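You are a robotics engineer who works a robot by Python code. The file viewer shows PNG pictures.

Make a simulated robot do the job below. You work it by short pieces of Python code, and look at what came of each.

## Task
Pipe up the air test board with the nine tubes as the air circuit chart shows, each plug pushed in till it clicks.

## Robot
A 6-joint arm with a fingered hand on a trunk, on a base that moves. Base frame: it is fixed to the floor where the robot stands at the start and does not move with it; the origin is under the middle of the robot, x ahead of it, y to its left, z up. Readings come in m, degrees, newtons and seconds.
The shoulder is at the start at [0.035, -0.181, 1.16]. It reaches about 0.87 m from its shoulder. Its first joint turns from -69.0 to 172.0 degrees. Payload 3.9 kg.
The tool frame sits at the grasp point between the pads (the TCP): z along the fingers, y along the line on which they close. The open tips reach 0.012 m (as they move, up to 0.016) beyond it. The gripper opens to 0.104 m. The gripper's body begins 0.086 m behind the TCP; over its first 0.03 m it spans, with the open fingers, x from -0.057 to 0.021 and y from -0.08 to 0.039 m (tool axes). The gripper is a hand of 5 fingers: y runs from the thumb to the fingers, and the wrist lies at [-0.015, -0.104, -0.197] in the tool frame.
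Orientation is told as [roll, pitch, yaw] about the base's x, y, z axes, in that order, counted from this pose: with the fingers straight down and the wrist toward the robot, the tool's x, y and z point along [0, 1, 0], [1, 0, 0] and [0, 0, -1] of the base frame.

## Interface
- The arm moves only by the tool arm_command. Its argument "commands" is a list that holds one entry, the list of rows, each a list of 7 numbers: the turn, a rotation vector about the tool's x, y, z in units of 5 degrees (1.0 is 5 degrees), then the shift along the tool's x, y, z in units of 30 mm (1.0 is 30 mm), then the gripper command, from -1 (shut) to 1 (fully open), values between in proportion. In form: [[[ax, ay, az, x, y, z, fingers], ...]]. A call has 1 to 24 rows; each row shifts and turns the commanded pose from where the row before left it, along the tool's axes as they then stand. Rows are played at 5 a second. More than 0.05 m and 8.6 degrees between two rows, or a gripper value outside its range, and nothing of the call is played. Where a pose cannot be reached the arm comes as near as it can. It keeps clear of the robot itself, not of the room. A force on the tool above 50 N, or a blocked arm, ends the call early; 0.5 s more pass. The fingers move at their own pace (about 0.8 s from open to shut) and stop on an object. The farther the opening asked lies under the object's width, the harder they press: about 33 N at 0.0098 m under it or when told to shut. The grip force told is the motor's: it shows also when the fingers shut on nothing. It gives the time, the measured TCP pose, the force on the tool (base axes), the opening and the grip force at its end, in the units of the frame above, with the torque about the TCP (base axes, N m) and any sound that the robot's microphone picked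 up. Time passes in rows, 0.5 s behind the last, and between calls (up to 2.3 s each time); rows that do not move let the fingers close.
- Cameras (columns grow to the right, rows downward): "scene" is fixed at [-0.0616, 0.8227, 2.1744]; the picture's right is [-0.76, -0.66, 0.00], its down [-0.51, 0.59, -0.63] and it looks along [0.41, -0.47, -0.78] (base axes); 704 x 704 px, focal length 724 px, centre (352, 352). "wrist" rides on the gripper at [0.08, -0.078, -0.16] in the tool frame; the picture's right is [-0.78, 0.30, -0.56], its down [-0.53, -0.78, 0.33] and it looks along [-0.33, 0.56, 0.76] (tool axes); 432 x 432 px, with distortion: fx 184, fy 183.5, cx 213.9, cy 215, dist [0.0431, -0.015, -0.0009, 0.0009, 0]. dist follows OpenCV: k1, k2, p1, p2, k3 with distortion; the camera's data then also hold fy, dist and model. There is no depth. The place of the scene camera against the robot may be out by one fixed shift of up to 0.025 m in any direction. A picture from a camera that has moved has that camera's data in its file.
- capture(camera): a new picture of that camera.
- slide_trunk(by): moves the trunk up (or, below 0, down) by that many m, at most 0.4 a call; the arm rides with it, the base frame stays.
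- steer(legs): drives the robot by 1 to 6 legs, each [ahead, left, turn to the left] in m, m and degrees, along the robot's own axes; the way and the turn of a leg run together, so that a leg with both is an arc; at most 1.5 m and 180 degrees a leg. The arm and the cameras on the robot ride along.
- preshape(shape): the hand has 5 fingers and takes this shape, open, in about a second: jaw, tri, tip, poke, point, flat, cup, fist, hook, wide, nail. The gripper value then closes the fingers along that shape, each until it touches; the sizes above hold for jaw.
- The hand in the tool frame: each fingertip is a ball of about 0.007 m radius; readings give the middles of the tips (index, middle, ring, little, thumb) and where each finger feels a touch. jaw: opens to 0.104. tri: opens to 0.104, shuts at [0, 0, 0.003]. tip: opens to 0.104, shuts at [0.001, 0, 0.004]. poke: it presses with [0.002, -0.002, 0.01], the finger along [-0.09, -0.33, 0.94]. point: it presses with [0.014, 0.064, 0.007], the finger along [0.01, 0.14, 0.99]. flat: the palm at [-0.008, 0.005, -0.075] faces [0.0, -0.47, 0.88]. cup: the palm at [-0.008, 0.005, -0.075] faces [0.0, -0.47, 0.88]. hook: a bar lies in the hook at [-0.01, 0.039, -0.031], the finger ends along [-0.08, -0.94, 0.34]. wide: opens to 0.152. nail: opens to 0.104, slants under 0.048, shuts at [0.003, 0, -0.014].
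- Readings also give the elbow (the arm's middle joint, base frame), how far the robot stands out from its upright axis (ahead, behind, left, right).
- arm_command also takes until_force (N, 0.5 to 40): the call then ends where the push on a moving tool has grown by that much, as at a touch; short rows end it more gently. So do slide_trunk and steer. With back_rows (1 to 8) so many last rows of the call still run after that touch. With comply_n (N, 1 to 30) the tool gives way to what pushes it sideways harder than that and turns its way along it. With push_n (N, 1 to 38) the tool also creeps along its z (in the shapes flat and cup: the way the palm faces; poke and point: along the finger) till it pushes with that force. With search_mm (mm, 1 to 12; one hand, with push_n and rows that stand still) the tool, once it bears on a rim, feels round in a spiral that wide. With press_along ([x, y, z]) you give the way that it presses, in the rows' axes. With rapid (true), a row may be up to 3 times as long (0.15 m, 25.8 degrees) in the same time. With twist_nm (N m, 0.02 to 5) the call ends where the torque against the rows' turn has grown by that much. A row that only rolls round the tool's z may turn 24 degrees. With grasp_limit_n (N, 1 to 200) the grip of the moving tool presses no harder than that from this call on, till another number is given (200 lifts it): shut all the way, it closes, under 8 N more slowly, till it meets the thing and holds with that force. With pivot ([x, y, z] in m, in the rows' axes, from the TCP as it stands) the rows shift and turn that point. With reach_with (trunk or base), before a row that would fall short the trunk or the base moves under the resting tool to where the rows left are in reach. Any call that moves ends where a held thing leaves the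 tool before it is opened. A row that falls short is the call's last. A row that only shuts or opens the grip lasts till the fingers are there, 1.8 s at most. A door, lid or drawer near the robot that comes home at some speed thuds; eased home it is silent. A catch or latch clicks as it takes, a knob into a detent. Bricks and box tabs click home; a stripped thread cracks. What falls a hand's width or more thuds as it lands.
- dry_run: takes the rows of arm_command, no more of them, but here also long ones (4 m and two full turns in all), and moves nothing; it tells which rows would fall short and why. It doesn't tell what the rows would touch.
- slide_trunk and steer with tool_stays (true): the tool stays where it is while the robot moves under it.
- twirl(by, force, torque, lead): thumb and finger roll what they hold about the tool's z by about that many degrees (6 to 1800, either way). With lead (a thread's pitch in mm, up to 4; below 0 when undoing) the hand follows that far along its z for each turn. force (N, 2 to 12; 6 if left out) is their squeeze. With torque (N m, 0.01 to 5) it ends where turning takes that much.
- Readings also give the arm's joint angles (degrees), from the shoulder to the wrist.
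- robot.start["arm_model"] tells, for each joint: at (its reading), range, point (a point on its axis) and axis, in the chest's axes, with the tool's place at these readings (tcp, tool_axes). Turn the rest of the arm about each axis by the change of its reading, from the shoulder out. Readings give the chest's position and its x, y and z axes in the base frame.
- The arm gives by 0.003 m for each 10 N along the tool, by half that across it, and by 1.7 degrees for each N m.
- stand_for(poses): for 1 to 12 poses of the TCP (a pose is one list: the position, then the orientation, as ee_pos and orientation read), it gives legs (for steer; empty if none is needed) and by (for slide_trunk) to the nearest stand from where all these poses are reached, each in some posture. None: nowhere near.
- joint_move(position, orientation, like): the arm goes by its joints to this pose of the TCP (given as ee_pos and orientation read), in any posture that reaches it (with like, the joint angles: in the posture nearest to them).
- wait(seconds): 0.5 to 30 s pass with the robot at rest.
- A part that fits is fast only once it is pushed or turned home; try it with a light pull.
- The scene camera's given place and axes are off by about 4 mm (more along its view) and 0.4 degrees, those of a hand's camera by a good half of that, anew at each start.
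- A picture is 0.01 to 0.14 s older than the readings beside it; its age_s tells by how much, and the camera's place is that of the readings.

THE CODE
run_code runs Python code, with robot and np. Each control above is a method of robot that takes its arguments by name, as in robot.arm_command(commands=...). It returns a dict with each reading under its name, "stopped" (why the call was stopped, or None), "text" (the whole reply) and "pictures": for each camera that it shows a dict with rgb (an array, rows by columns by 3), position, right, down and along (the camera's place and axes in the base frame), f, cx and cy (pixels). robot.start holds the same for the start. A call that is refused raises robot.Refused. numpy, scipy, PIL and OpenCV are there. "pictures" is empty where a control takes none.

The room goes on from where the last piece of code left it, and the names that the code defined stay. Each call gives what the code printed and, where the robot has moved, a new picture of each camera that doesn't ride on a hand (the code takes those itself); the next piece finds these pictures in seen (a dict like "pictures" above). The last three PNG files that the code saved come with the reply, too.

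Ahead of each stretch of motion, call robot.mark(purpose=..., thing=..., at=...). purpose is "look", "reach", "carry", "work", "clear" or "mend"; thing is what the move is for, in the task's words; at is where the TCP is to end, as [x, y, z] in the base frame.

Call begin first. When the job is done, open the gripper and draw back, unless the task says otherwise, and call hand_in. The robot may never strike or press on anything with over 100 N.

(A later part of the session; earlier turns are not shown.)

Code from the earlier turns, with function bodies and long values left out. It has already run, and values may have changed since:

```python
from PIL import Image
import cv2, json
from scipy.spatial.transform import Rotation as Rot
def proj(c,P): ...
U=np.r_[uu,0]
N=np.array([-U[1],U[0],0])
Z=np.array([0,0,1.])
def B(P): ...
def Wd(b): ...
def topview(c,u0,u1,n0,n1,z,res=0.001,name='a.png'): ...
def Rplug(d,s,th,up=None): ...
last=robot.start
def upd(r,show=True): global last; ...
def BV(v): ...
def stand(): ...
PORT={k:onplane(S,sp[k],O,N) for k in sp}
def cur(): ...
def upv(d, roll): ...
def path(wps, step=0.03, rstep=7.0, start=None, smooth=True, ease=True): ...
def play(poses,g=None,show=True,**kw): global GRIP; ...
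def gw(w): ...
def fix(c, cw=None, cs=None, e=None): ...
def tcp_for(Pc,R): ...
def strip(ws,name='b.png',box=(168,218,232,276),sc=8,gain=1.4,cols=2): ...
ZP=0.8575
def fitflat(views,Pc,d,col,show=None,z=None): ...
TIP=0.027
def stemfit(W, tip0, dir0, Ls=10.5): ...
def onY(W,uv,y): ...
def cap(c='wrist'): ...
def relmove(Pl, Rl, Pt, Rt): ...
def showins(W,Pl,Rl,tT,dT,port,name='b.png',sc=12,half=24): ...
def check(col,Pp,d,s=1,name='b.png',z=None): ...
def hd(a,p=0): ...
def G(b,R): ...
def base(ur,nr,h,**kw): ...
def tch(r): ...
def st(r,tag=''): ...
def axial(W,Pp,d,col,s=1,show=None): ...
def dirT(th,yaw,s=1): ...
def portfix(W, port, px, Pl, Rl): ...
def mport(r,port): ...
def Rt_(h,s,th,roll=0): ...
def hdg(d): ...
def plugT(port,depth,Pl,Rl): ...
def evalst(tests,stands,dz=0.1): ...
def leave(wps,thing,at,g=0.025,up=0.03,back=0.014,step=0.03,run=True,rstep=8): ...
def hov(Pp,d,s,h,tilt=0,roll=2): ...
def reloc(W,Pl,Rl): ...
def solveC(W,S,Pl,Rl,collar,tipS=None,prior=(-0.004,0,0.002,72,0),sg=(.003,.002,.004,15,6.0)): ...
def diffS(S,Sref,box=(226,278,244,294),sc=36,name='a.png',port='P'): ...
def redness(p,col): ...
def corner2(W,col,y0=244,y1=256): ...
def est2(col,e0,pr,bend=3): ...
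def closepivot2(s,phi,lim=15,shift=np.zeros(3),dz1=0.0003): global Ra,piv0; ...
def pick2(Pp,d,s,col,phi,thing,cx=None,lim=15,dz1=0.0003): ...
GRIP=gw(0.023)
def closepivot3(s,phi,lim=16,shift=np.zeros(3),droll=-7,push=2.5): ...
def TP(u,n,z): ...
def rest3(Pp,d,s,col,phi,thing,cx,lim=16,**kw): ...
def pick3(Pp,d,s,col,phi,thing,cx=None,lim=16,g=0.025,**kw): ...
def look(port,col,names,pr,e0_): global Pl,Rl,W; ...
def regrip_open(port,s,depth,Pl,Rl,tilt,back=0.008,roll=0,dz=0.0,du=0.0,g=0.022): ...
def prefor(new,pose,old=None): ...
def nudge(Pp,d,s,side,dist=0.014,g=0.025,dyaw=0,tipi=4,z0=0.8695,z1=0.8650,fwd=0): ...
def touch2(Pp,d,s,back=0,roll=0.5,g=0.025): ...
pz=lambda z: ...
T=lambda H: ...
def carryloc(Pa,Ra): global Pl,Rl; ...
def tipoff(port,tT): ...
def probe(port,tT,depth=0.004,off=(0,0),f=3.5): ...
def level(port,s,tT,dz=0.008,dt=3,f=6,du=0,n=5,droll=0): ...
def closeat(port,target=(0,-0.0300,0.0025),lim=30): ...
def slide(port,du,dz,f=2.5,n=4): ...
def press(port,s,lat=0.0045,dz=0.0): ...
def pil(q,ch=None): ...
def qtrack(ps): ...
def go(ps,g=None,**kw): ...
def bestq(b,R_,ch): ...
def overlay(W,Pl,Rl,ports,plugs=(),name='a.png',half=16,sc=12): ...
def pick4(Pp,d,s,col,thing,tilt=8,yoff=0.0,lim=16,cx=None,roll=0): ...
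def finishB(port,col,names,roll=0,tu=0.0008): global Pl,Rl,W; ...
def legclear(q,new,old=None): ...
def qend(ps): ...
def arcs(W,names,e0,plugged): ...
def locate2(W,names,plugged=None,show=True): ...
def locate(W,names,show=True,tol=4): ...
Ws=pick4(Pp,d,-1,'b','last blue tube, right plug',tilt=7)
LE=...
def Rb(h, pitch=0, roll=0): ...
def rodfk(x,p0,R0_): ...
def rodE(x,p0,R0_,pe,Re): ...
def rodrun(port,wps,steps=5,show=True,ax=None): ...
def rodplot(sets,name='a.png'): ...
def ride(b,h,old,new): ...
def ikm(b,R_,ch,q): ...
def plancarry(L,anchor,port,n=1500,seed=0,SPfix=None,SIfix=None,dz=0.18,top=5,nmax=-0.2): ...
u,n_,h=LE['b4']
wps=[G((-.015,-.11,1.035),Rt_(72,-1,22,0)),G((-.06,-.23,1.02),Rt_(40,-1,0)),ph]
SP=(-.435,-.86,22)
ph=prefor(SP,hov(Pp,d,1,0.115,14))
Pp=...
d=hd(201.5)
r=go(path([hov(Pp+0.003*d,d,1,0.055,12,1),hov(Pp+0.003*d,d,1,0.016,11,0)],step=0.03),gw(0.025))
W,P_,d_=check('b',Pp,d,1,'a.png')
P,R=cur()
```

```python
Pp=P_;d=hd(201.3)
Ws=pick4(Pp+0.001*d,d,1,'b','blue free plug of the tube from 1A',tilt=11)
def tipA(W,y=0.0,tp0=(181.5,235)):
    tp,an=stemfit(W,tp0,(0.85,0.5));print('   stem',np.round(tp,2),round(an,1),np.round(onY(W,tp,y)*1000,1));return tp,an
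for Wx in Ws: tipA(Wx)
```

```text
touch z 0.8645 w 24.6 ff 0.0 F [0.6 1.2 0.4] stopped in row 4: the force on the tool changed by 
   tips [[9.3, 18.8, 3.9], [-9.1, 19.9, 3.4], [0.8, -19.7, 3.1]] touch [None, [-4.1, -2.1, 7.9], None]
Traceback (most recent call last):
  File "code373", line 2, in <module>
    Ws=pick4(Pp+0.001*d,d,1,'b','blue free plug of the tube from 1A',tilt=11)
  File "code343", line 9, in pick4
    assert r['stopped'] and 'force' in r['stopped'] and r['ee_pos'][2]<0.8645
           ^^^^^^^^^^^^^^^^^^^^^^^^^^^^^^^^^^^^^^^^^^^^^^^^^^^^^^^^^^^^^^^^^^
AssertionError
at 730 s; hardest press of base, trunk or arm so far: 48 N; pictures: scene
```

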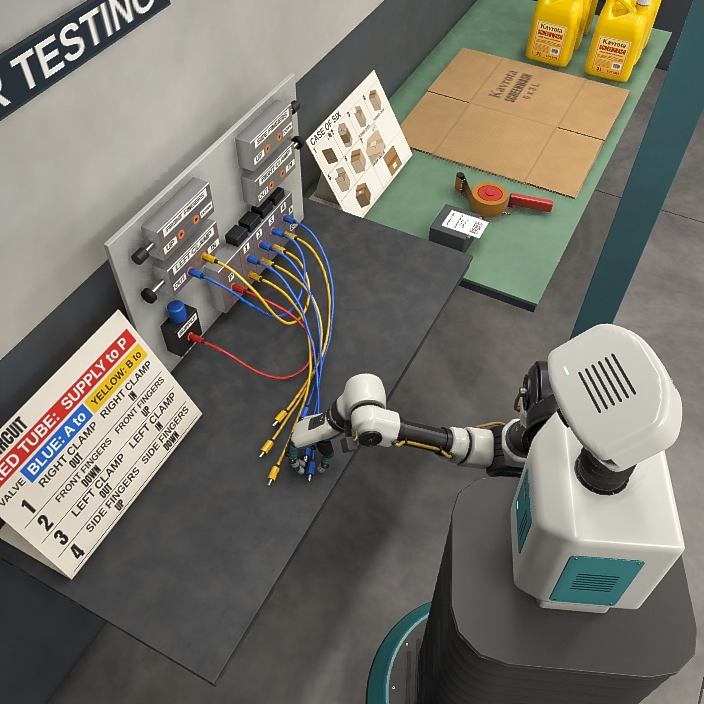

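```python
def rest4(Pp,d,s,col,thing,lim=16,cx=None,dzc=-0.002):
    cx=(0.0 if s<0 else -0.0008) if cx is None else cx
    Wt=cap();c,dT=axial(Wt,Pp,d,col,s=s,show='a.png');P,R=cur()
    assert np.abs(c[:2]).max()<0.0055
    sh=np.clip(np.array([c[0]-(0.001 if s<0 else 0)-cx,c[1]+0.0006,0]),-.003,.003)*[0.8,1,0];v=R@sh;v[2]=dzc
    robot.mark(purpose='work',thing=thing,at=(Pp+0.010*Z).tolist())
    r=play([(P+v,R)]*2,[GRIP,-1],grasp_limit_n=5,show=False);st(r,'close');Wa=cap()
    assert r['grip_width']>0.007
    P,R=cur();r=play([(P+0.001*Z,R),(P+0.006*Z,R)],-1,grasp_limit_n=lim,show=False);st(r,'firm');Wc=cap()
    strip([Wt,Wa,Wc],'b.png',cols=3,sc=7,gain=1.3,box=(165,215,232,272));return [Wt,Wa,Wc]
def touch4(Pp,d,s,tilt=8,yoff=0.0,cx=None,roll=0):
    cx=(0.0 if s<0 else -0.0008) if cx is None else cx
    Rg=Rplug(d,s,tilt,upv(d,roll*s));Pc=Pp-s*cx*d+yoff*Rg[:,1]*[1,1,0];P,R=cur();wps=[]
    if P[2]>0.874 or np.linalg.norm((P-tcp_for(Pc,Rg))[:2])>0.002 or Rot.from_matrix(R.T@Rg).magnitude()>0.06:
        p=tcp_for(Pc+0.008*Z,Rg);p[2]=min(p[2],P[2]-0.0005);wps.append((p,Rg))
    wps.append((tcp_for(Pc-0.005*Z,Rg),Rg));ps=path(wps,step=0.006,rstep=5,ease=False,smooth=False)
    assert min(t[3] for t in qtrack(ps))>0.12
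    r=play(ps,GRIP,until_force=2.4,show=False);st(r,'touch')
    assert r['stopped'] and 'force' in r['stopped'] and r['ee_pos'][2]<0.8654
def tipA(W,y=0.0,tp0=(181.5,235)):
    tp,an=stemfit(W,tp0,(0.85,0.5));print('   stem',np.round(tp,2),round(an,1),np.round(onY(W,tp,y)*1000,1));return tp,an
Ws=rest4(Pp,d,1,'b','blue free plug of the tube from 1A')
for Wx in Ws: tipA(Wx)
```

```text
in hand c [-1.5 -1.4  5.3] theta 10.8 yaw 1.8 world pitch -0.0
close z 0.8641 w 9.2 ff 5.3 F [ 0.6 -0.7  3.3]  
   tips [[9.0, 11.4, 4.8], [-8.7, 12.8, 3.6], [0.1, -14.7, 2.8]] touch [[-0.3, -5.8, 0.3], [-2.8, -3.2, 3.1], [0.2, 6.9, 0.4]]
firm z 0.8673 w 7.5 ff 15.7 F [-0.4  0.2 -0.7]  
   tips [[9.4, 10.7, 3.3], [-9.0, 11.8, 3.5], [-1.0, -13.0, 3.0]] touch [[-1.6, -3.8, 2.7], [-1.4, -4.0, 1.4], [0.9, 4.5, -0.3]]
   stem [180.49 236.32] 24.5 [24.5  0.  14.1]
   stem [179.92 237.74] 24.1 [23.3  0.  17.9]
   stem [180.31 238.07] 23.8 [22.7  0.  18.1]
at 732 s; hardest press of base, trunk or arm so far: 48 N; pictures: scene, a.png, b.png
```

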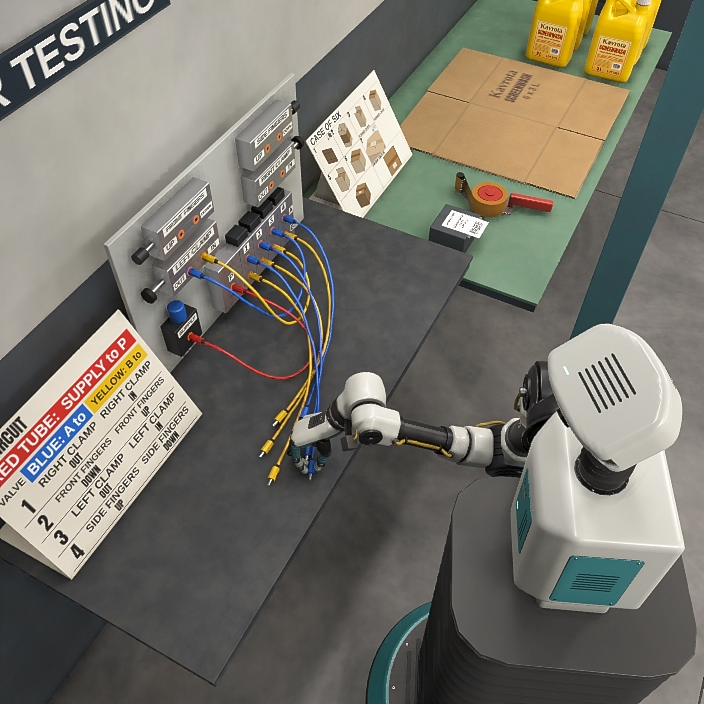

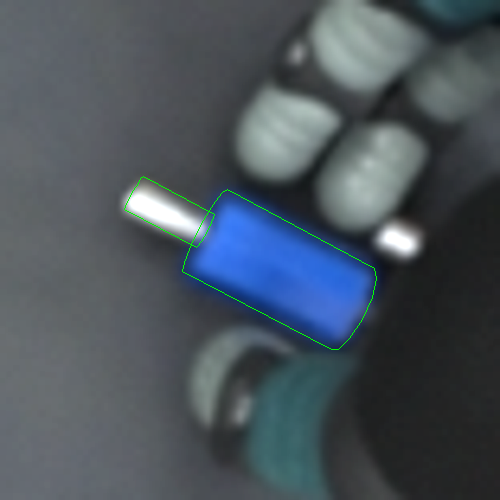

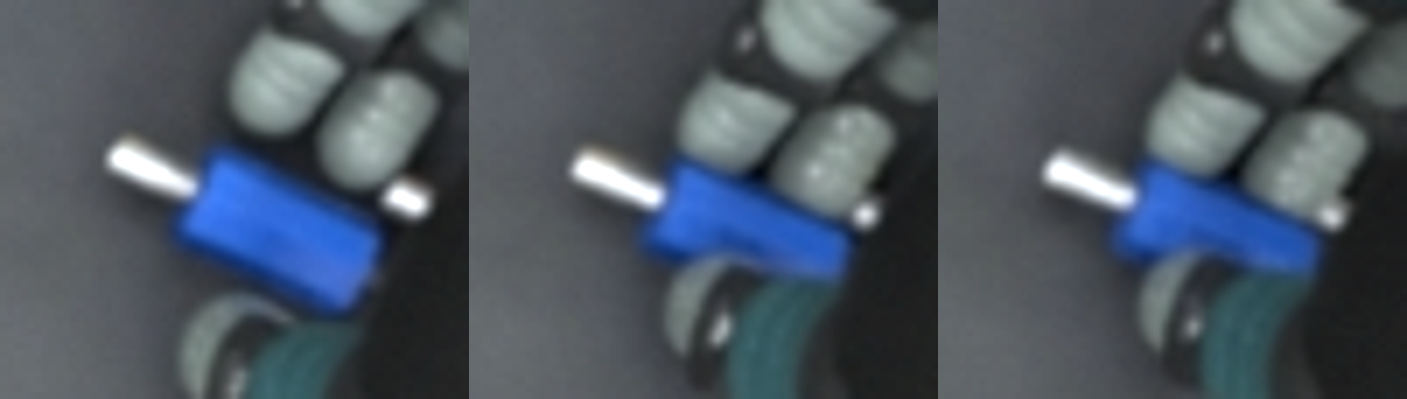

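```python
def reclose(s,tilt,col,lim=16,g=0.019):
    P,R=cur();dd=s*R[:,0]*[1,1,0];h=hdg(dd/np.linalg.norm(dd));R_=Rt_(h,s,tilt,0);P0_=P+R@np.array([0,0,.004])-R_@np.array([0,0,.004]);z=lambda v:np.r_[P0_[:2],v]
    r=play([(z(.866),R_),(z(.8645),R_),(z(.861),R_),(z(.857),R_)],[-1,gw(g),gw(g),gw(g)],until_force=3,show=False);st(r,'down')
    return rest4(cur()[0]*[1,1,0]+ZP*Z,hd(h),s,col,'plug: firmer grip',lim)
robot.mark(purpose='mend',thing='blue plug: deeper grip',at=Pp.tolist())
Ws=reclose(1,5,'b')
for Wx in Ws: tipA(Wx)
```

```text
down z 0.8635 w 18.7 ff 0.1 F [-0.8  0.3  1. ] stopped in row 4: the force on the tool changed by 
   tips [[8.8, 16.8, 4.3], [-9.2, 16.9, 3.6], [-1.1, -19.2, 3.5]] touch [None, [-3.5, -1.9, 8.3], None]
   in hand c [-1.7 -1.2  5.4] theta 5.2 yaw 0.3 world pitch -0.0
close z 0.8625 w 11.0 ff 4.8 F [-0.3  1.7  1.2]  
   tips [[9.0, 10.9, 4.5], [-8.6, 13.4, 3.1], [0.7, -13.9, 3.3]] touch [[-0.1, -5.2, 1.0], [-2.9, -4.4, 4.5], [-0.6, 5.9, -0.7]]
firm z 0.8663 w 9.0 ff 16.1 F [-0.2 -0.5 -0.9]  
   tips [[10.5, 9.9, 3.9], [-8.0, 12.1, 3.0], [0.0, -12.0, 3.1]] touch [[-0.5, -3.6, 0.8], [-1.4, -4.5, 0.0], [-0.3, 3.6, -0.2]]
   stem [181.51 235.77] 25.7 [24.4  0.  11.7]
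   stem [181.51 236.74] 25.7 [23.4  0.  13.7]
   stem [181.01 237.4 ] 24.1 [23.   0.  15.8]
at 736 s; hardest press of base, trunk or arm so far: 48 N; pictures: scene, a.png, b.png
```

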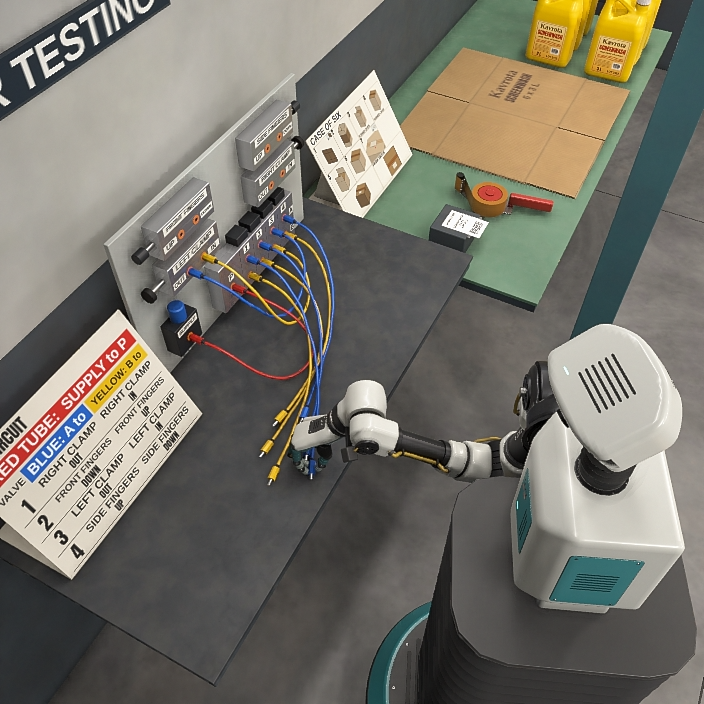

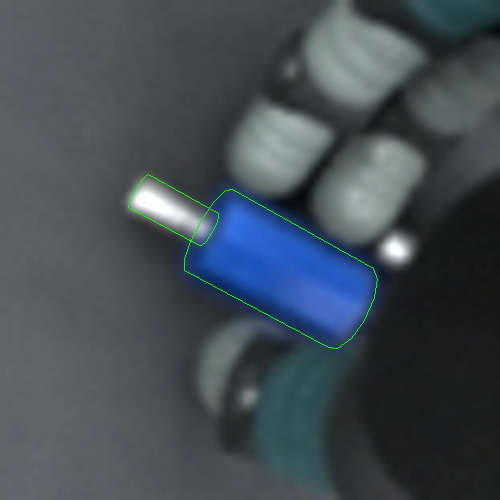

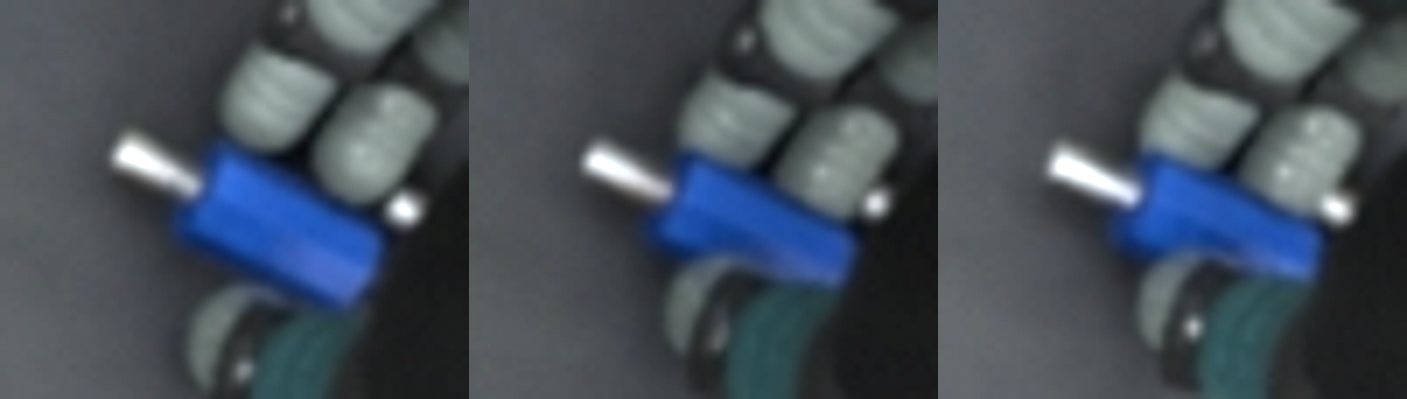

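```python
g=plancarry(LE['b4'],'1A','RC_OUT',n=6000,SPfix=stand(),top=6)
```

```text
1 220
4.34 SP [-0.432 -0.863 22.232] SI [-0.365 -0.725 11.684] pre [-0.214 -0.294  1.043] 151 21 post [-0.046 -0.206  1.043] 141 m 16.8
4.56 SP [-0.432 -0.863 22.232] SI [-0.329 -0.729  8.503] pre [-0.213 -0.268  1.055] 145 19 post [ 0.024 -0.203  1.055] 131 m 17.8
5.17 SP [-0.432 -0.863 22.232] SI [-0.306 -0.737 14.88 ] pre [-0.223 -0.295  1.013] 154 27 post [-0.026 -0.201  1.013] 146 m 14.9
5.27 SP [-0.432 -0.863 22.232] SI [-0.345 -0.731  8.661] pre [-0.224 -0.291  1.029] 144 18 post [-0.009 -0.224  1.029] 131 m 14.3
5.30 SP [-0.432 -0.863 22.232] SI [-0.276 -0.765 19.257] pre [-0.215 -0.294  1.005] 153 21 post [-0.03  -0.209  1.005] 150 m 14.2
5.31 SP [-0.432 -0.863 22.232] SI [-0.309 -0.786 24.389] pre [-0.307 -0.289  1.013] 169 18 post [-0.206 -0.208  1.013] 171 m 13.8
at 736 s; hardest press of base, trunk or arm so far: 48 N; pictures: none, as the robot has not moved
```

```python
robot.mark(purpose='carry',thing='blue plug to RIGHT CLAMP OUT',at=(PORT['RC_OUT']-0.04*N).tolist())
SI=(-.335,-.728,10)
r=upd(robot.slide_trunk(by=0.08));tch(r);print(r['chest position'],r['trunk travel left (down, up)'])
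assert not r['stopped'] and r['grip_width']>0.005
ps=path([G((-.31,-.345,1.0),Rt_(182,1,14)),G((-.215,-.285,1.055),Rt_(148,1,20))],step=0.028,rstep=6);print([t[2:] for t in qtrack(ps)])
cl=legclear(qend(ps),SI);print(cl)
r=go(ps,-1);tch(r);W=cap();tipA(W)
assert r['grip_width']>0.005
base(*SI);tch(last);W=cap();tipA(W)
strip([Ws[-1],W],'b.png',cols=2,sc=8,gain=1.3,box=(165,215,232,272))
```

```text
t 737.5 B [-0.3621 -0.3725  0.9451] o [5.2, -0.2, 34.9] F(u,n,z) [-0.8  0.7 -0.6] w 0.0096 ff 16.6 q [  0  10 120  11 -82   8] | stop: None {'touch': [[0.0096, 0.0058, 0.004], [-0.0084, 0.0085, 0.0035], None, None, [0.0003, -0.0081, 0.0025]], 'hardest press of base, trunk or arm so far': '48 N', 'stops so far': 1}
   tips [[10.5, 9.9, 3.9], [-8.9, 12.0, 3.4], [0.0, -12.0, 3.1]] touch [[-0.9, -4.1, 0.1], [0.5, -3.5, 0.1], [0.3, 3.9, -0.6]]
[-0.0096, 0.2228, 1.3422] [-0.446, 0.011]
[(23, 0.508), (21, 0.483), (20, 0.457), (19, 0.43), (19, 0.412), (19, 0.398), (20, 0.385), (20, 0.375), (21, 0.367), (22, 0.361), (23, 0.36)]
[0.364, 0.335, 0.308, 0.283, 0.262]
t 740.8 B [-0.2149 -0.2835  1.0599] o [19.7, 0.0, -18.4] F(u,n,z) [-0.2 -0.   0.4] w 0.0097 ff 15.9 q [  1  46 121  19 -86  80] | stop: None {'touch': [[0.0078, 0.005, 0.0037], [-0.0091, 0.0073, 0.0026], None, None, [-0.0003, -0.008, 0.0031]], "joints allow a turn about the tool's z of": [30.0, -20.0], 'hardest press of base, trunk or arm so far': '48 N', 'stops so far': 1}
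   tips [[7.2, 10.8, 5.1], [-8.9, 12.0, 3.4], [0.0, -12.0, 3.1]] touch [[0.6, -5.8, -1.4], [-0.2, -4.7, -0.8], [-0.3, 4.0, 0.0]]
   stem [181.45 235.48] 28.6 [24.8  0.  11.2]
t 742.8 B [ 0.0022 -0.207   1.0584] o [19.8, 0.1, -30.6] F(u,n,z) [-0.7  0.2 -0.4] w 0.0096 ff 15.9 q [  1  46 121  19 -86  80] | stop: None {'touch': [[0.008, 0.0057, 0.0038], [-0.0085, 0.0068, 0.0017], None, None, [0.0, -0.0078, 0.0032]], 'hardest press of base, trunk or arm so far': '48 N', 'stops so far': 1}
stand [-0.3366 -0.7291  9.9323]
   tips [[7.2, 10.8, 5.1], [-8.9, 12.0, 3.4], [-0.2, -13.3, 3.5]] touch [[0.8, -5.1, -1.3], [0.4, -5.2, -1.7], [0.2, 5.5, -0.3]]
   stem [181.97 236.34] 26.1 [23.5  0.  12.3]
at 743 s; hardest press of base, trunk or arm so far: 48 N; pictures: scene, b.png
```

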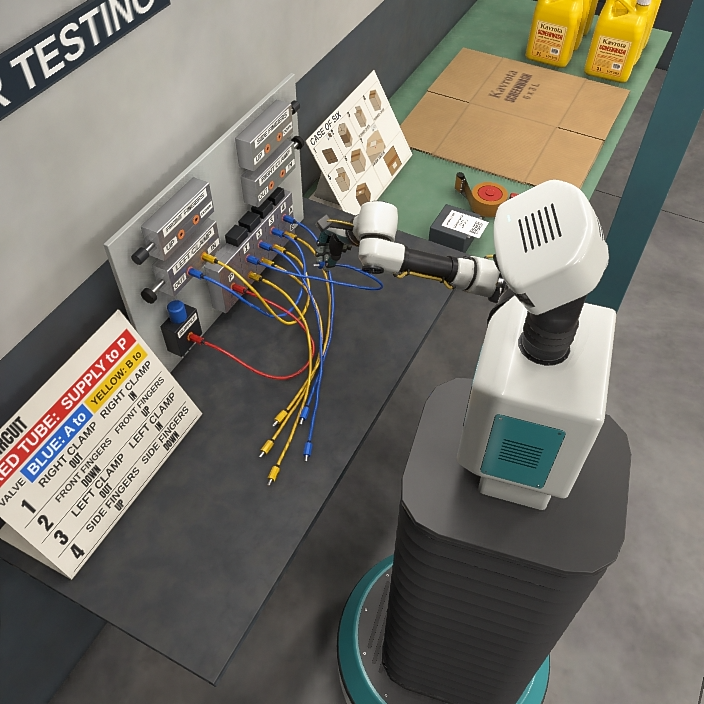

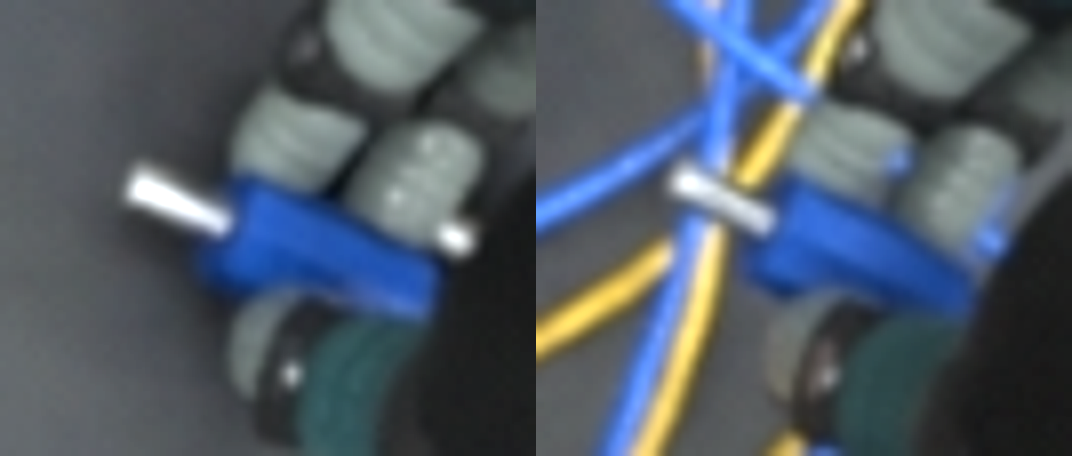

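```python
def preA(port,tT,tilt,gap,roll=0,h=90):
    R_=Rt_(h,1,tilt,roll);return PORT[port]-gap*N-R_@tT,R_
tT=onY(W,np.array([181.5,236.0]),-0.002);print(tT*1000)
pre=preA('RC_OUT',tT,21,0.012,0,88)
wps=[G((.075,-.14,1.095),Rt_(108,1,21)),(pre[0]-0.025*N-0.004*U,pre[1]),pre]
ps=path(wps,step=0.025,rstep=6);print([t[2:] for t in qtrack(ps)])
r=go(ps,-1);tch(r)
W=cap();tp,an=tipA(W,-0.002)
Image.fromarray(cv2.resize(W['rgb'],None,fx=2,fy=2,interpolation=cv2.INTER_CUBIC)).save('a.png')
Pl,Rl=locate(W,['RC_OUT','RC_IN'],tol=7);tT=onY(W,tp,-0.002);print(tipoff('RC_OUT',tT));showins(W,Pl,Rl,tT,dirT(8,-3),'RC_OUT',half=26,sc=12)
```

```text
[25.4684 -2.      7.864 ]
[(24, 0.271), (25, 0.294), (22, 0.318), (19, 0.342), (18, 0.367), (18, 0.395), (19, 0.421), (21, 0.438), (23, 0.449), (28, 0.454), (24, 0.456)]
t 749.7 B [ 0.1253 -0.0392  1.1072] o [21.2, -0.1, -78.1] F(u,n,z) [ 0.1  0.3 -0.5] w 0.0096 ff 16.3 q [ 54  24  51 -22 -85  89] | stop: None {'touch': [[0.0077, 0.0058, 0.0039], [-0.01, 0.0078, 0.0033], None, None, [-0.0001, -0.0076, 0.003]], "joints allow a turn about the tool's z of": [20.0, -140.0], 'hardest press of base, trunk or arm so far': '48 N', 'stops so far': 1}
   tips [[7.2, 10.8, 5.1], [-8.9, 12.0, 3.4], [-0.2, -13.3, 3.5]] touch [[0.5, -5.0, -1.2], [-1.1, -4.2, -0.1], [0.1, 5.7, -0.5]]
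   stem [185.35 235.3 ] 58.4 [24.  -2.   1.9]
RC_OUT ([4.51, -4.36], np.float64(0.2)); RC_IN ([2.64, -0.17], np.float64(1.24)); 
loc-read [-0.0026  0.0012  0.0008] rms px 1.45
[ -4.1 -14.9   5.6]
at 750 s; hardest press of base, trunk or arm so far: 48 N; pictures: scene, a.png, b.png
```

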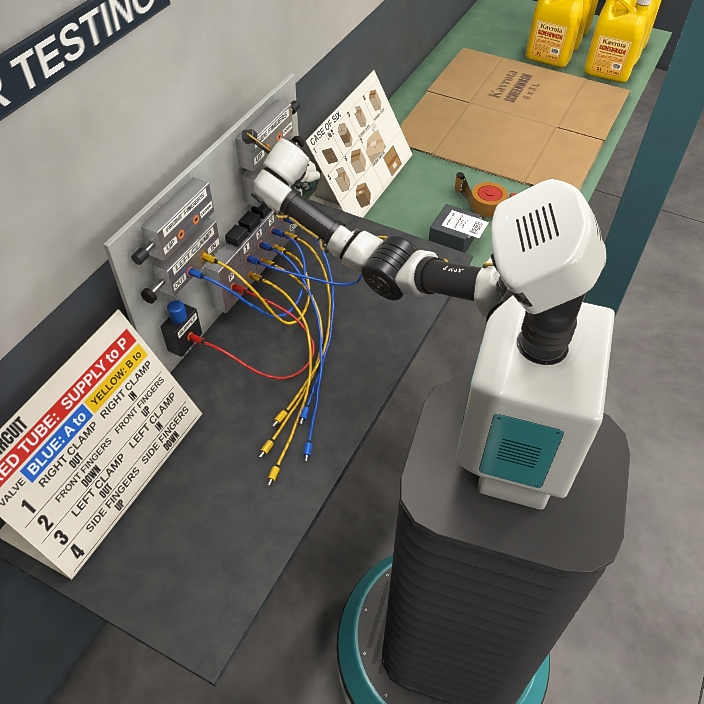

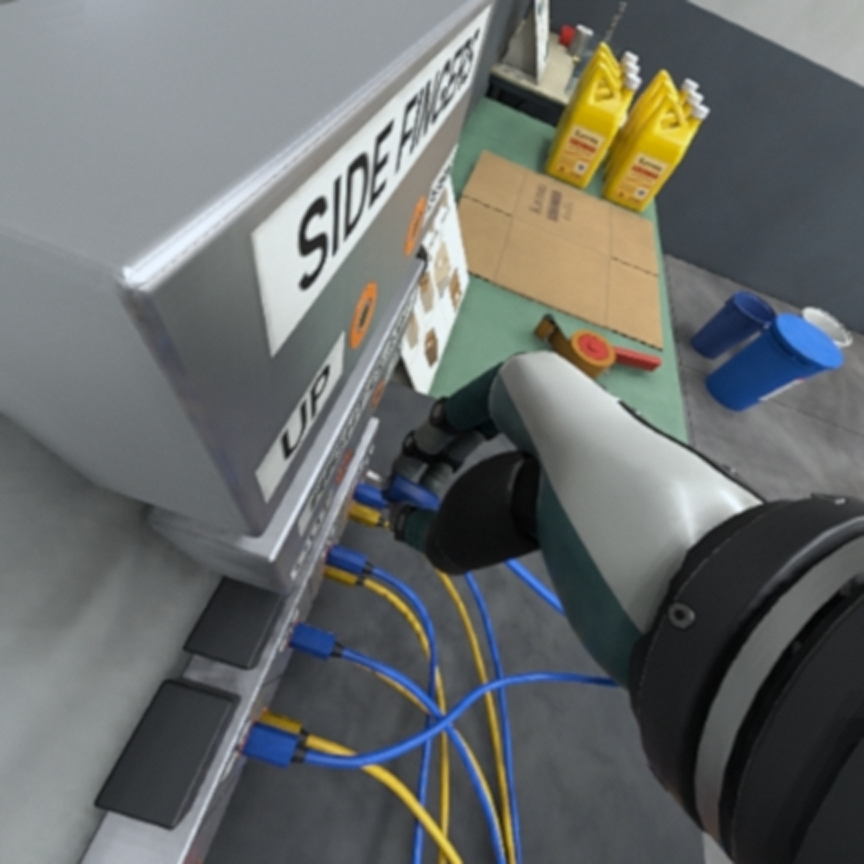

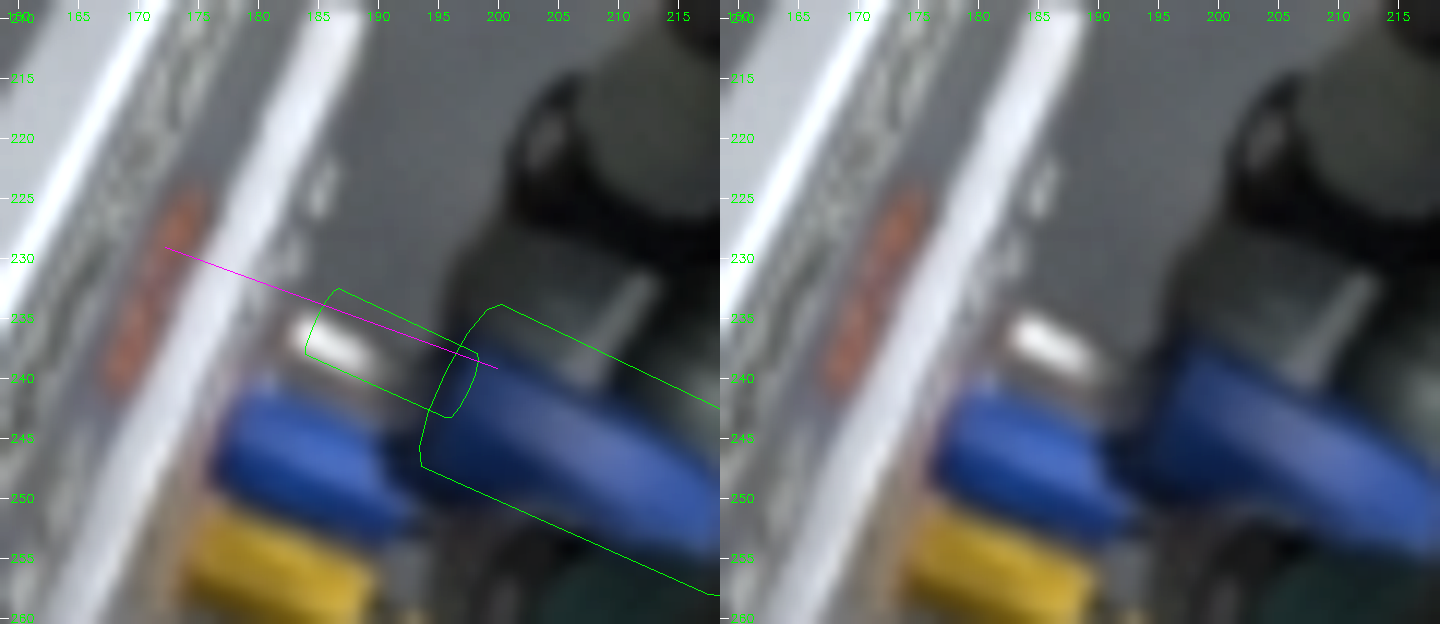

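```python
Pl,Rl=locate(W,['SF_UP','SF_DOWN'],tol=9)
e=np.r_[Pl-W['tcp'],Rot.from_matrix(Rl@W['R'].T).as_rotvec()];print(proj(fix(W,e=e),PORT['RC_OUT']),proj(fix(W),PORT['RC_OUT']))
Pl=portfix(W,'RC_OUT',(171.3,233.2),Pl,Rl)
tT=onY(W,np.array([182.0,236.4]),-0.002);print(tT*1000,tipoff('RC_OUT',tT),BV(Pl-cur()[0])*1000);showins(W,Pl,Rl,tT,dirT(8,-3),'RC_OUT',half=26,sc=12)
```

```text
SF_UP ([4.52, 0.41], np.float64(1.1)); SF_DOWN ([4.19, -0.24], np.float64(1.17)); 
loc-read [0.0013 0.0021 0.0007] rms px 0.15
[[171.6497 232.5665]] [[169.08   231.9627]]
[24.7544 -2.      8.076 ] [  0.5 -11.1   0.4] [1.97   2.0286 1.0245]
at 750 s; hardest press of base, trunk or arm so far: 48 N; pictures: b.png
```

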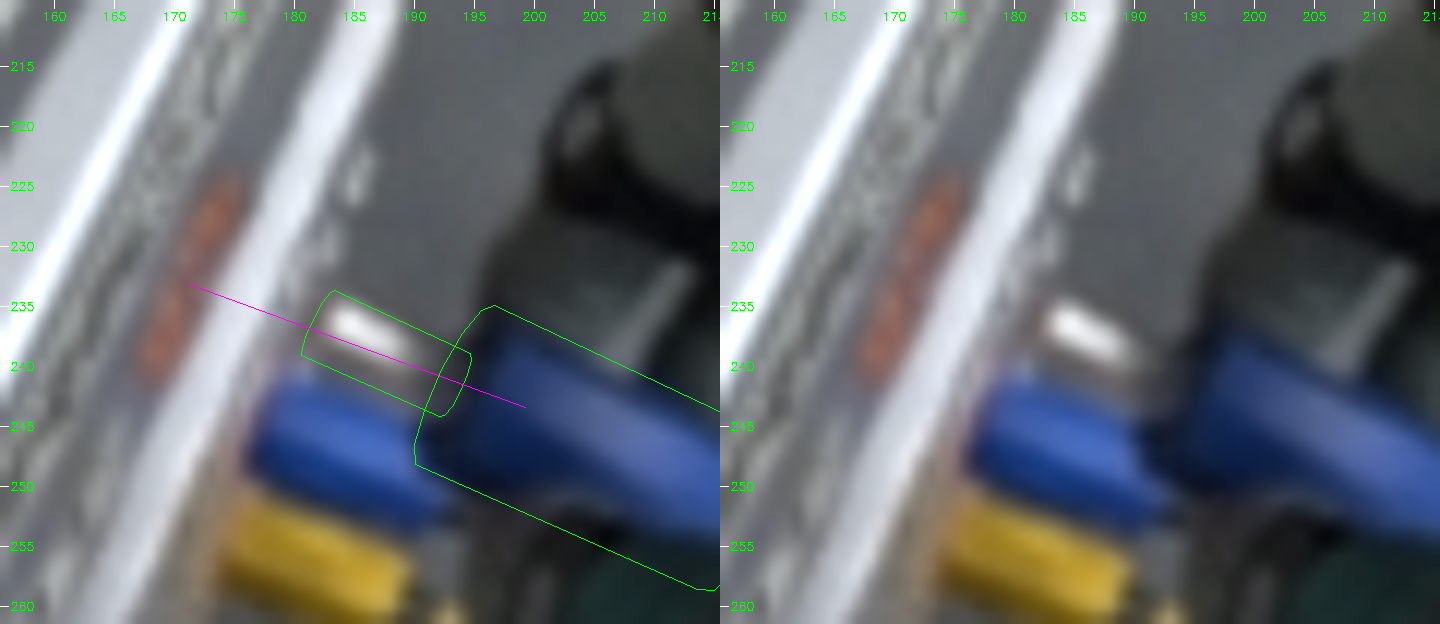

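```python
tT=onY(W,np.array([182.0,236.6]),-0.0028);print(tT*1000,tipoff('RC_OUT',tT))
robot.mark(purpose='work',thing='blue plug into RIGHT CLAMP OUT',at=(PORT['RC_OUT']-0.017*N).tolist())
def probe(port,tT,depth=0.004,off=(0,0),f=3.5):
    Pa,Ra=cur();P0_=PORT[port]+off[0]*U+off[1]*Z-Rl@tT;n0=(Pl-P0_)@N
    ns=[x for x in (-0.008,-0.004,-0.002,0,0.002,0.004,0.006) if x>n0+0.0015 and x<=depth+1e-6]
    r=play([relmove(Pl,Rl,P0_+x*N,Rl) for x in ns],-1,until_force=f,show=False);st(r,'probe');carryloc(Pa,Ra);print('   tip-port',tipoff(port,tT));mport(r,port);return r
r=probe('RC_OUT',tT,0.004,(0.0,-0.0005))
W=cap();Pl,Rl=locate(W,['SF_UP','SF_DOWN'],tol=9);print(tipoff('RC_OUT',tT));showins(W,Pl,Rl,tT,dirT(5,-4),'RC_OUT',half=22,sc=14)
```

```text
[25.0634 -2.8     6.7496] [ -0.3 -11.3   1.7]
probe z 1.1060 w 9.6 ff 15.9 F [-0.2 -3.9  1. ]  
   tips [[7.6, 9.4, 4.0], [-8.9, 12.0, 3.4], [-1.3, -12.9, 3.4]] touch [[0.5, -3.9, -0.1], [-1.0, -5.4, -0.3], [0.5, 5.5, 0.2]]
   tip-port [0.7 2.7 0.4]
   tcp-port [  0.7 -25.2  -3.2] M_port [-0.02  0.04 -0.02] o [21.0, 0.0, -78.2] t 751.4 heard None
SF_UP ([4.99, 0.26], np.float64(1.19)); SF_DOWN None; 
loc-read [0.0002 0.0019 0.0001] rms px 0.05
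[-1.   2.6 -0.4]
at 752 s; hardest press of base, trunk or arm so far: 48 N; pictures: scene, b.png
```

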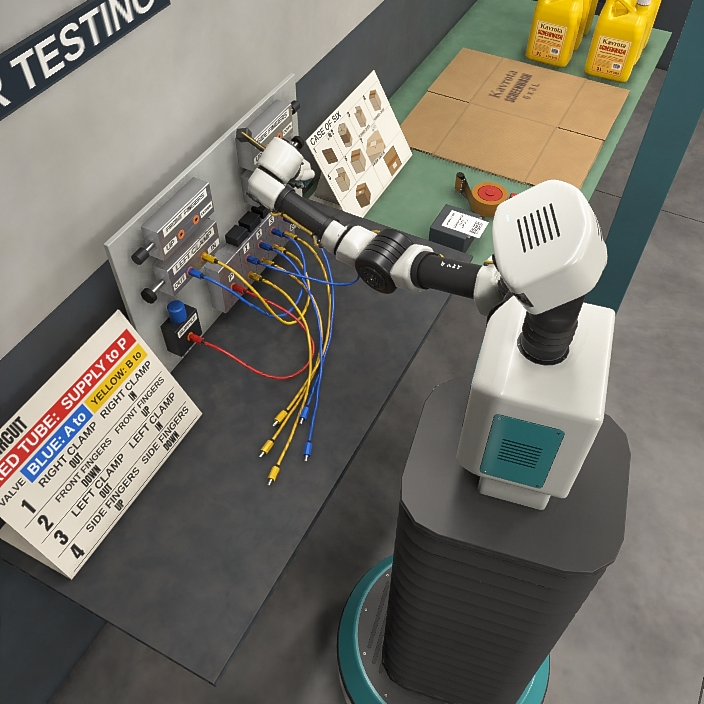

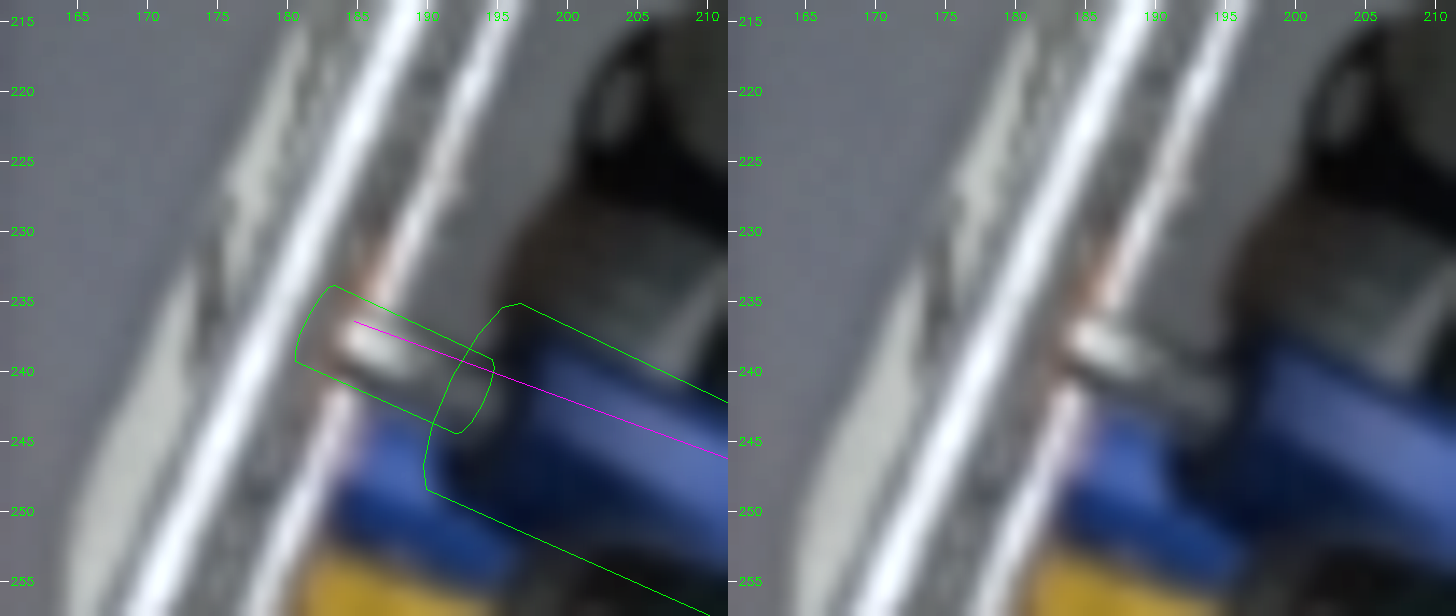

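```python
r=level('RC_OUT',1,None,0.009,3,7,du=-0.0008,n=8)
W=cap();Pl,Rl=locate(W,['SF_UP','SF_DOWN'],tol=9);print(BV(Pl-PORT['RC_OUT'])*1000);c,dT=plugT('RC_OUT',0.004,Pl,Rl);showins(W,Pl,Rl,c+TIP*dT,dT,'RC_OUT',half=22,sc=14)
```

```text
level z 1.1136 w 9.2 ff 16.3 F [-0.2 -5.9 -2.1]  
   tips [[9.2, 10.0, 4.9], [-8.9, 12.0, 3.4], [-1.7, -14.0, 2.6]] touch [[-1.3, -4.6, 0.1], [-1.3, -5.1, -1.5], [0.0, 5.8, -0.1]]
   tcp-port [  0.4 -23.9   4.4] M_port [-0.02  0.01 -0.01] o [23.5, -0.1, -78.6] t 753.9 heard None
SF_UP ([3.23, 2.73], np.float64(1.11)); SF_DOWN ([3.28, 1.1], np.float64(1.58)); 
loc-read [ 0.0003  0.0015 -0.0012] rms px 0.39
[  0.6485 -22.4344   3.1862]
at 754 s; hardest press of base, trunk or arm so far: 48 N; pictures: scene, b.png
```

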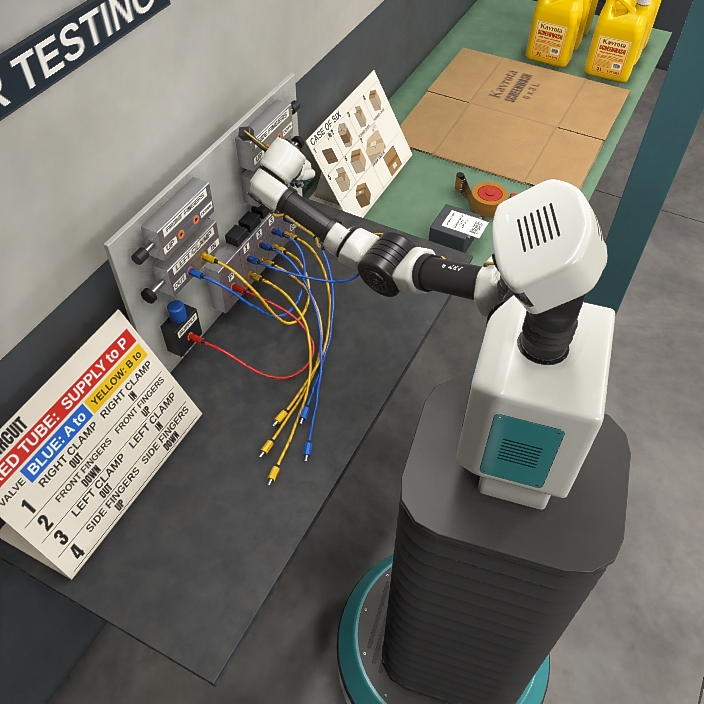

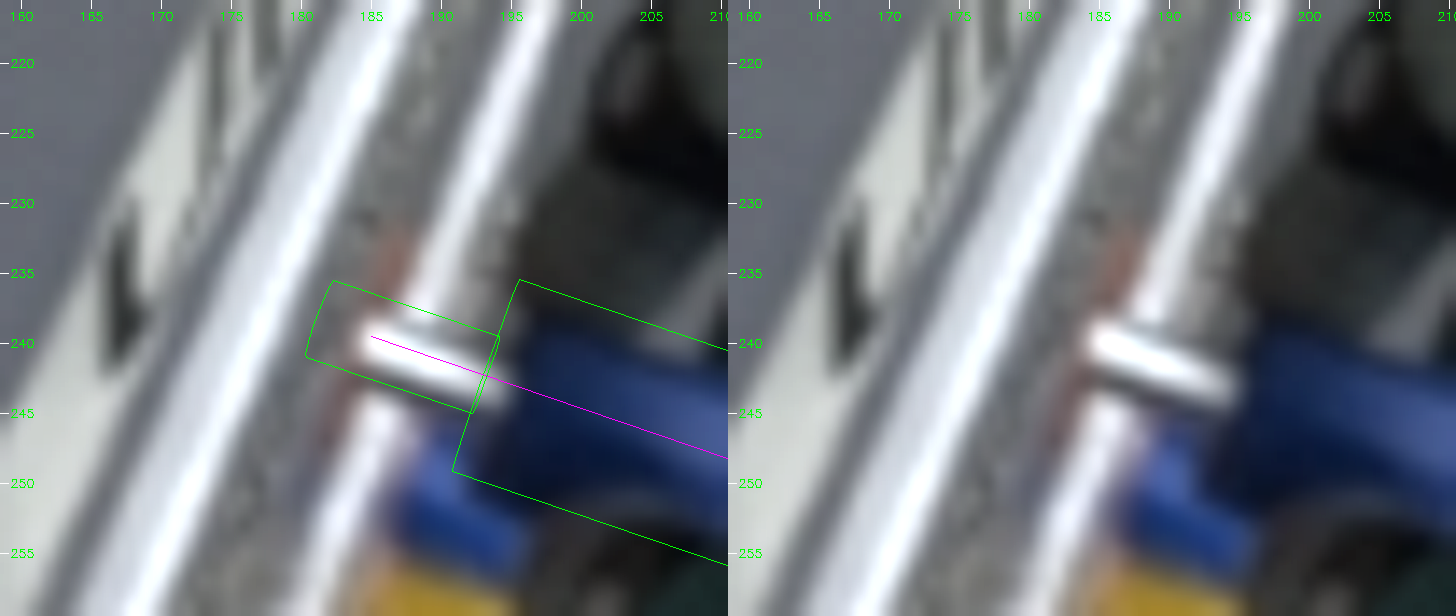

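```python
r=level('RC_OUT',1,None,0.002,2,10,du=0.0005,n=6)
W=cap();Pl,Rl=locate(W,['SF_UP'],tol=9);print(BV(Pl-PORT['RC_OUT'])*1000);c,dT=plugT('RC_OUT',0.007,Pl,Rl);showins(W,Pl,Rl,c+TIP*dT,dT,'RC_OUT',half=22,sc=14)
```

```text
level z 1.1165 w 9.1 ff 15.5 F [-0.6 -5.5 -0.1]  
   tips [[8.4, 8.5, 4.4], [-8.9, 12.0, 3.4], [-0.9, -12.6, 1.5]] touch [[-1.2, -3.7, 2.0], [-0.2, -4.9, -2.1], [-0.4, 4.7, 2.2]]
   tcp-port [  0.1 -19.1   7.3] M_port [-0.    0.02 -0.03] o [25.6, 0.0, -78.5] t 755.2 heard None
SF_UP ([1.41, 2.48], np.float64(1.13)); 
loc-read [-0.0001  0.0006  0.0007] rms px 0.04
[ -0.0334 -18.5063   8.0413]
at 755 s; hardest press of base, trunk or arm so far: 48 N; pictures: scene, b.png
```

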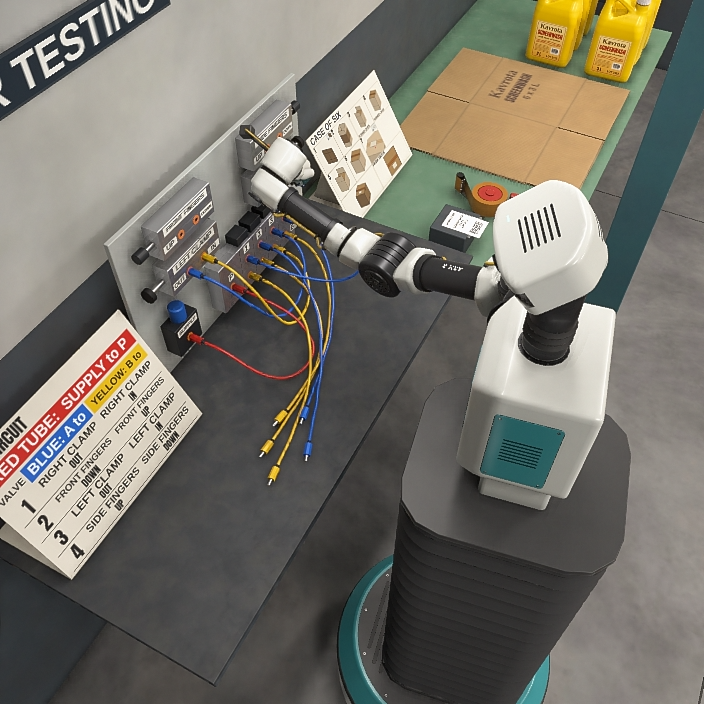

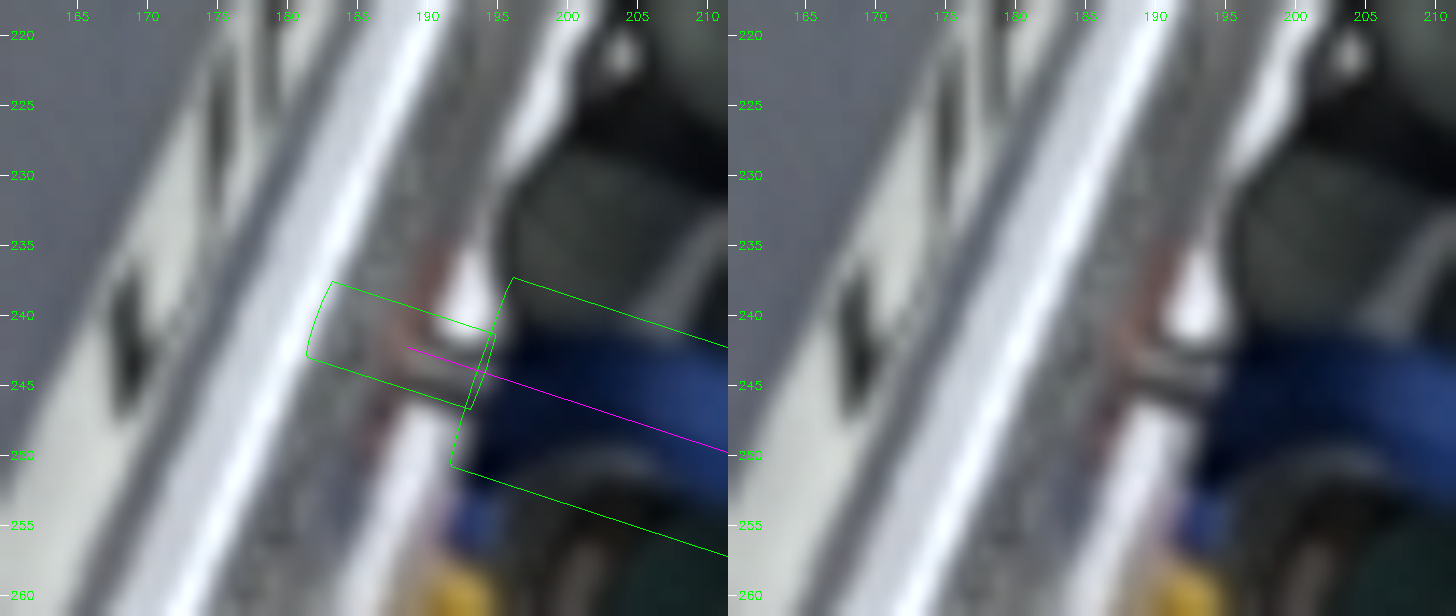

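```python
Pl=Pl-0.001*Z
r=regrip_open('RC_OUT',1,0.007,Pl,Rl,26,back=0.0062,roll=0,dz=-0.0005)
W=cap();Pl,Rl=locate(W,['SF_UP','SF_DOWN','RC_IN'],tol=7);print(BV(Pl-PORT['RC_OUT'])*1000);c,dT=plugT('RC_OUT',0.007,Pl,Rl);showins(W,Pl,Rl,c+TIP*dT,dT,'RC_OUT',half=32,sc=10)
```

```text
regrip z 1.1120 w 22.8 ff 0.0 F [-0.8  1.1 -0.5]  
   tips [[8.5, 18.4, 4.1], [-8.0, 17.7, 3.2], [0.4, -18.4, 2.9]] touch [None, None, None]
   tcp-port [  1.  -29.3   2.8] M_port [-0.    0.03 -0.01] o [26.1, -0.1, -76.0] t 757.0 heard None
SF_UP ([0.36, 4.03], np.float64(1.13)); SF_DOWN ([0.62, 2.67], np.float64(1.21)); RC_IN None; 
loc-read [0.0009 0.0015 0.0005] rms px 0.16
[  1.8934 -27.8627   3.2742]
at 757 s; hardest press of base, trunk or arm so far: 48 N; pictures: scene, b.png
```

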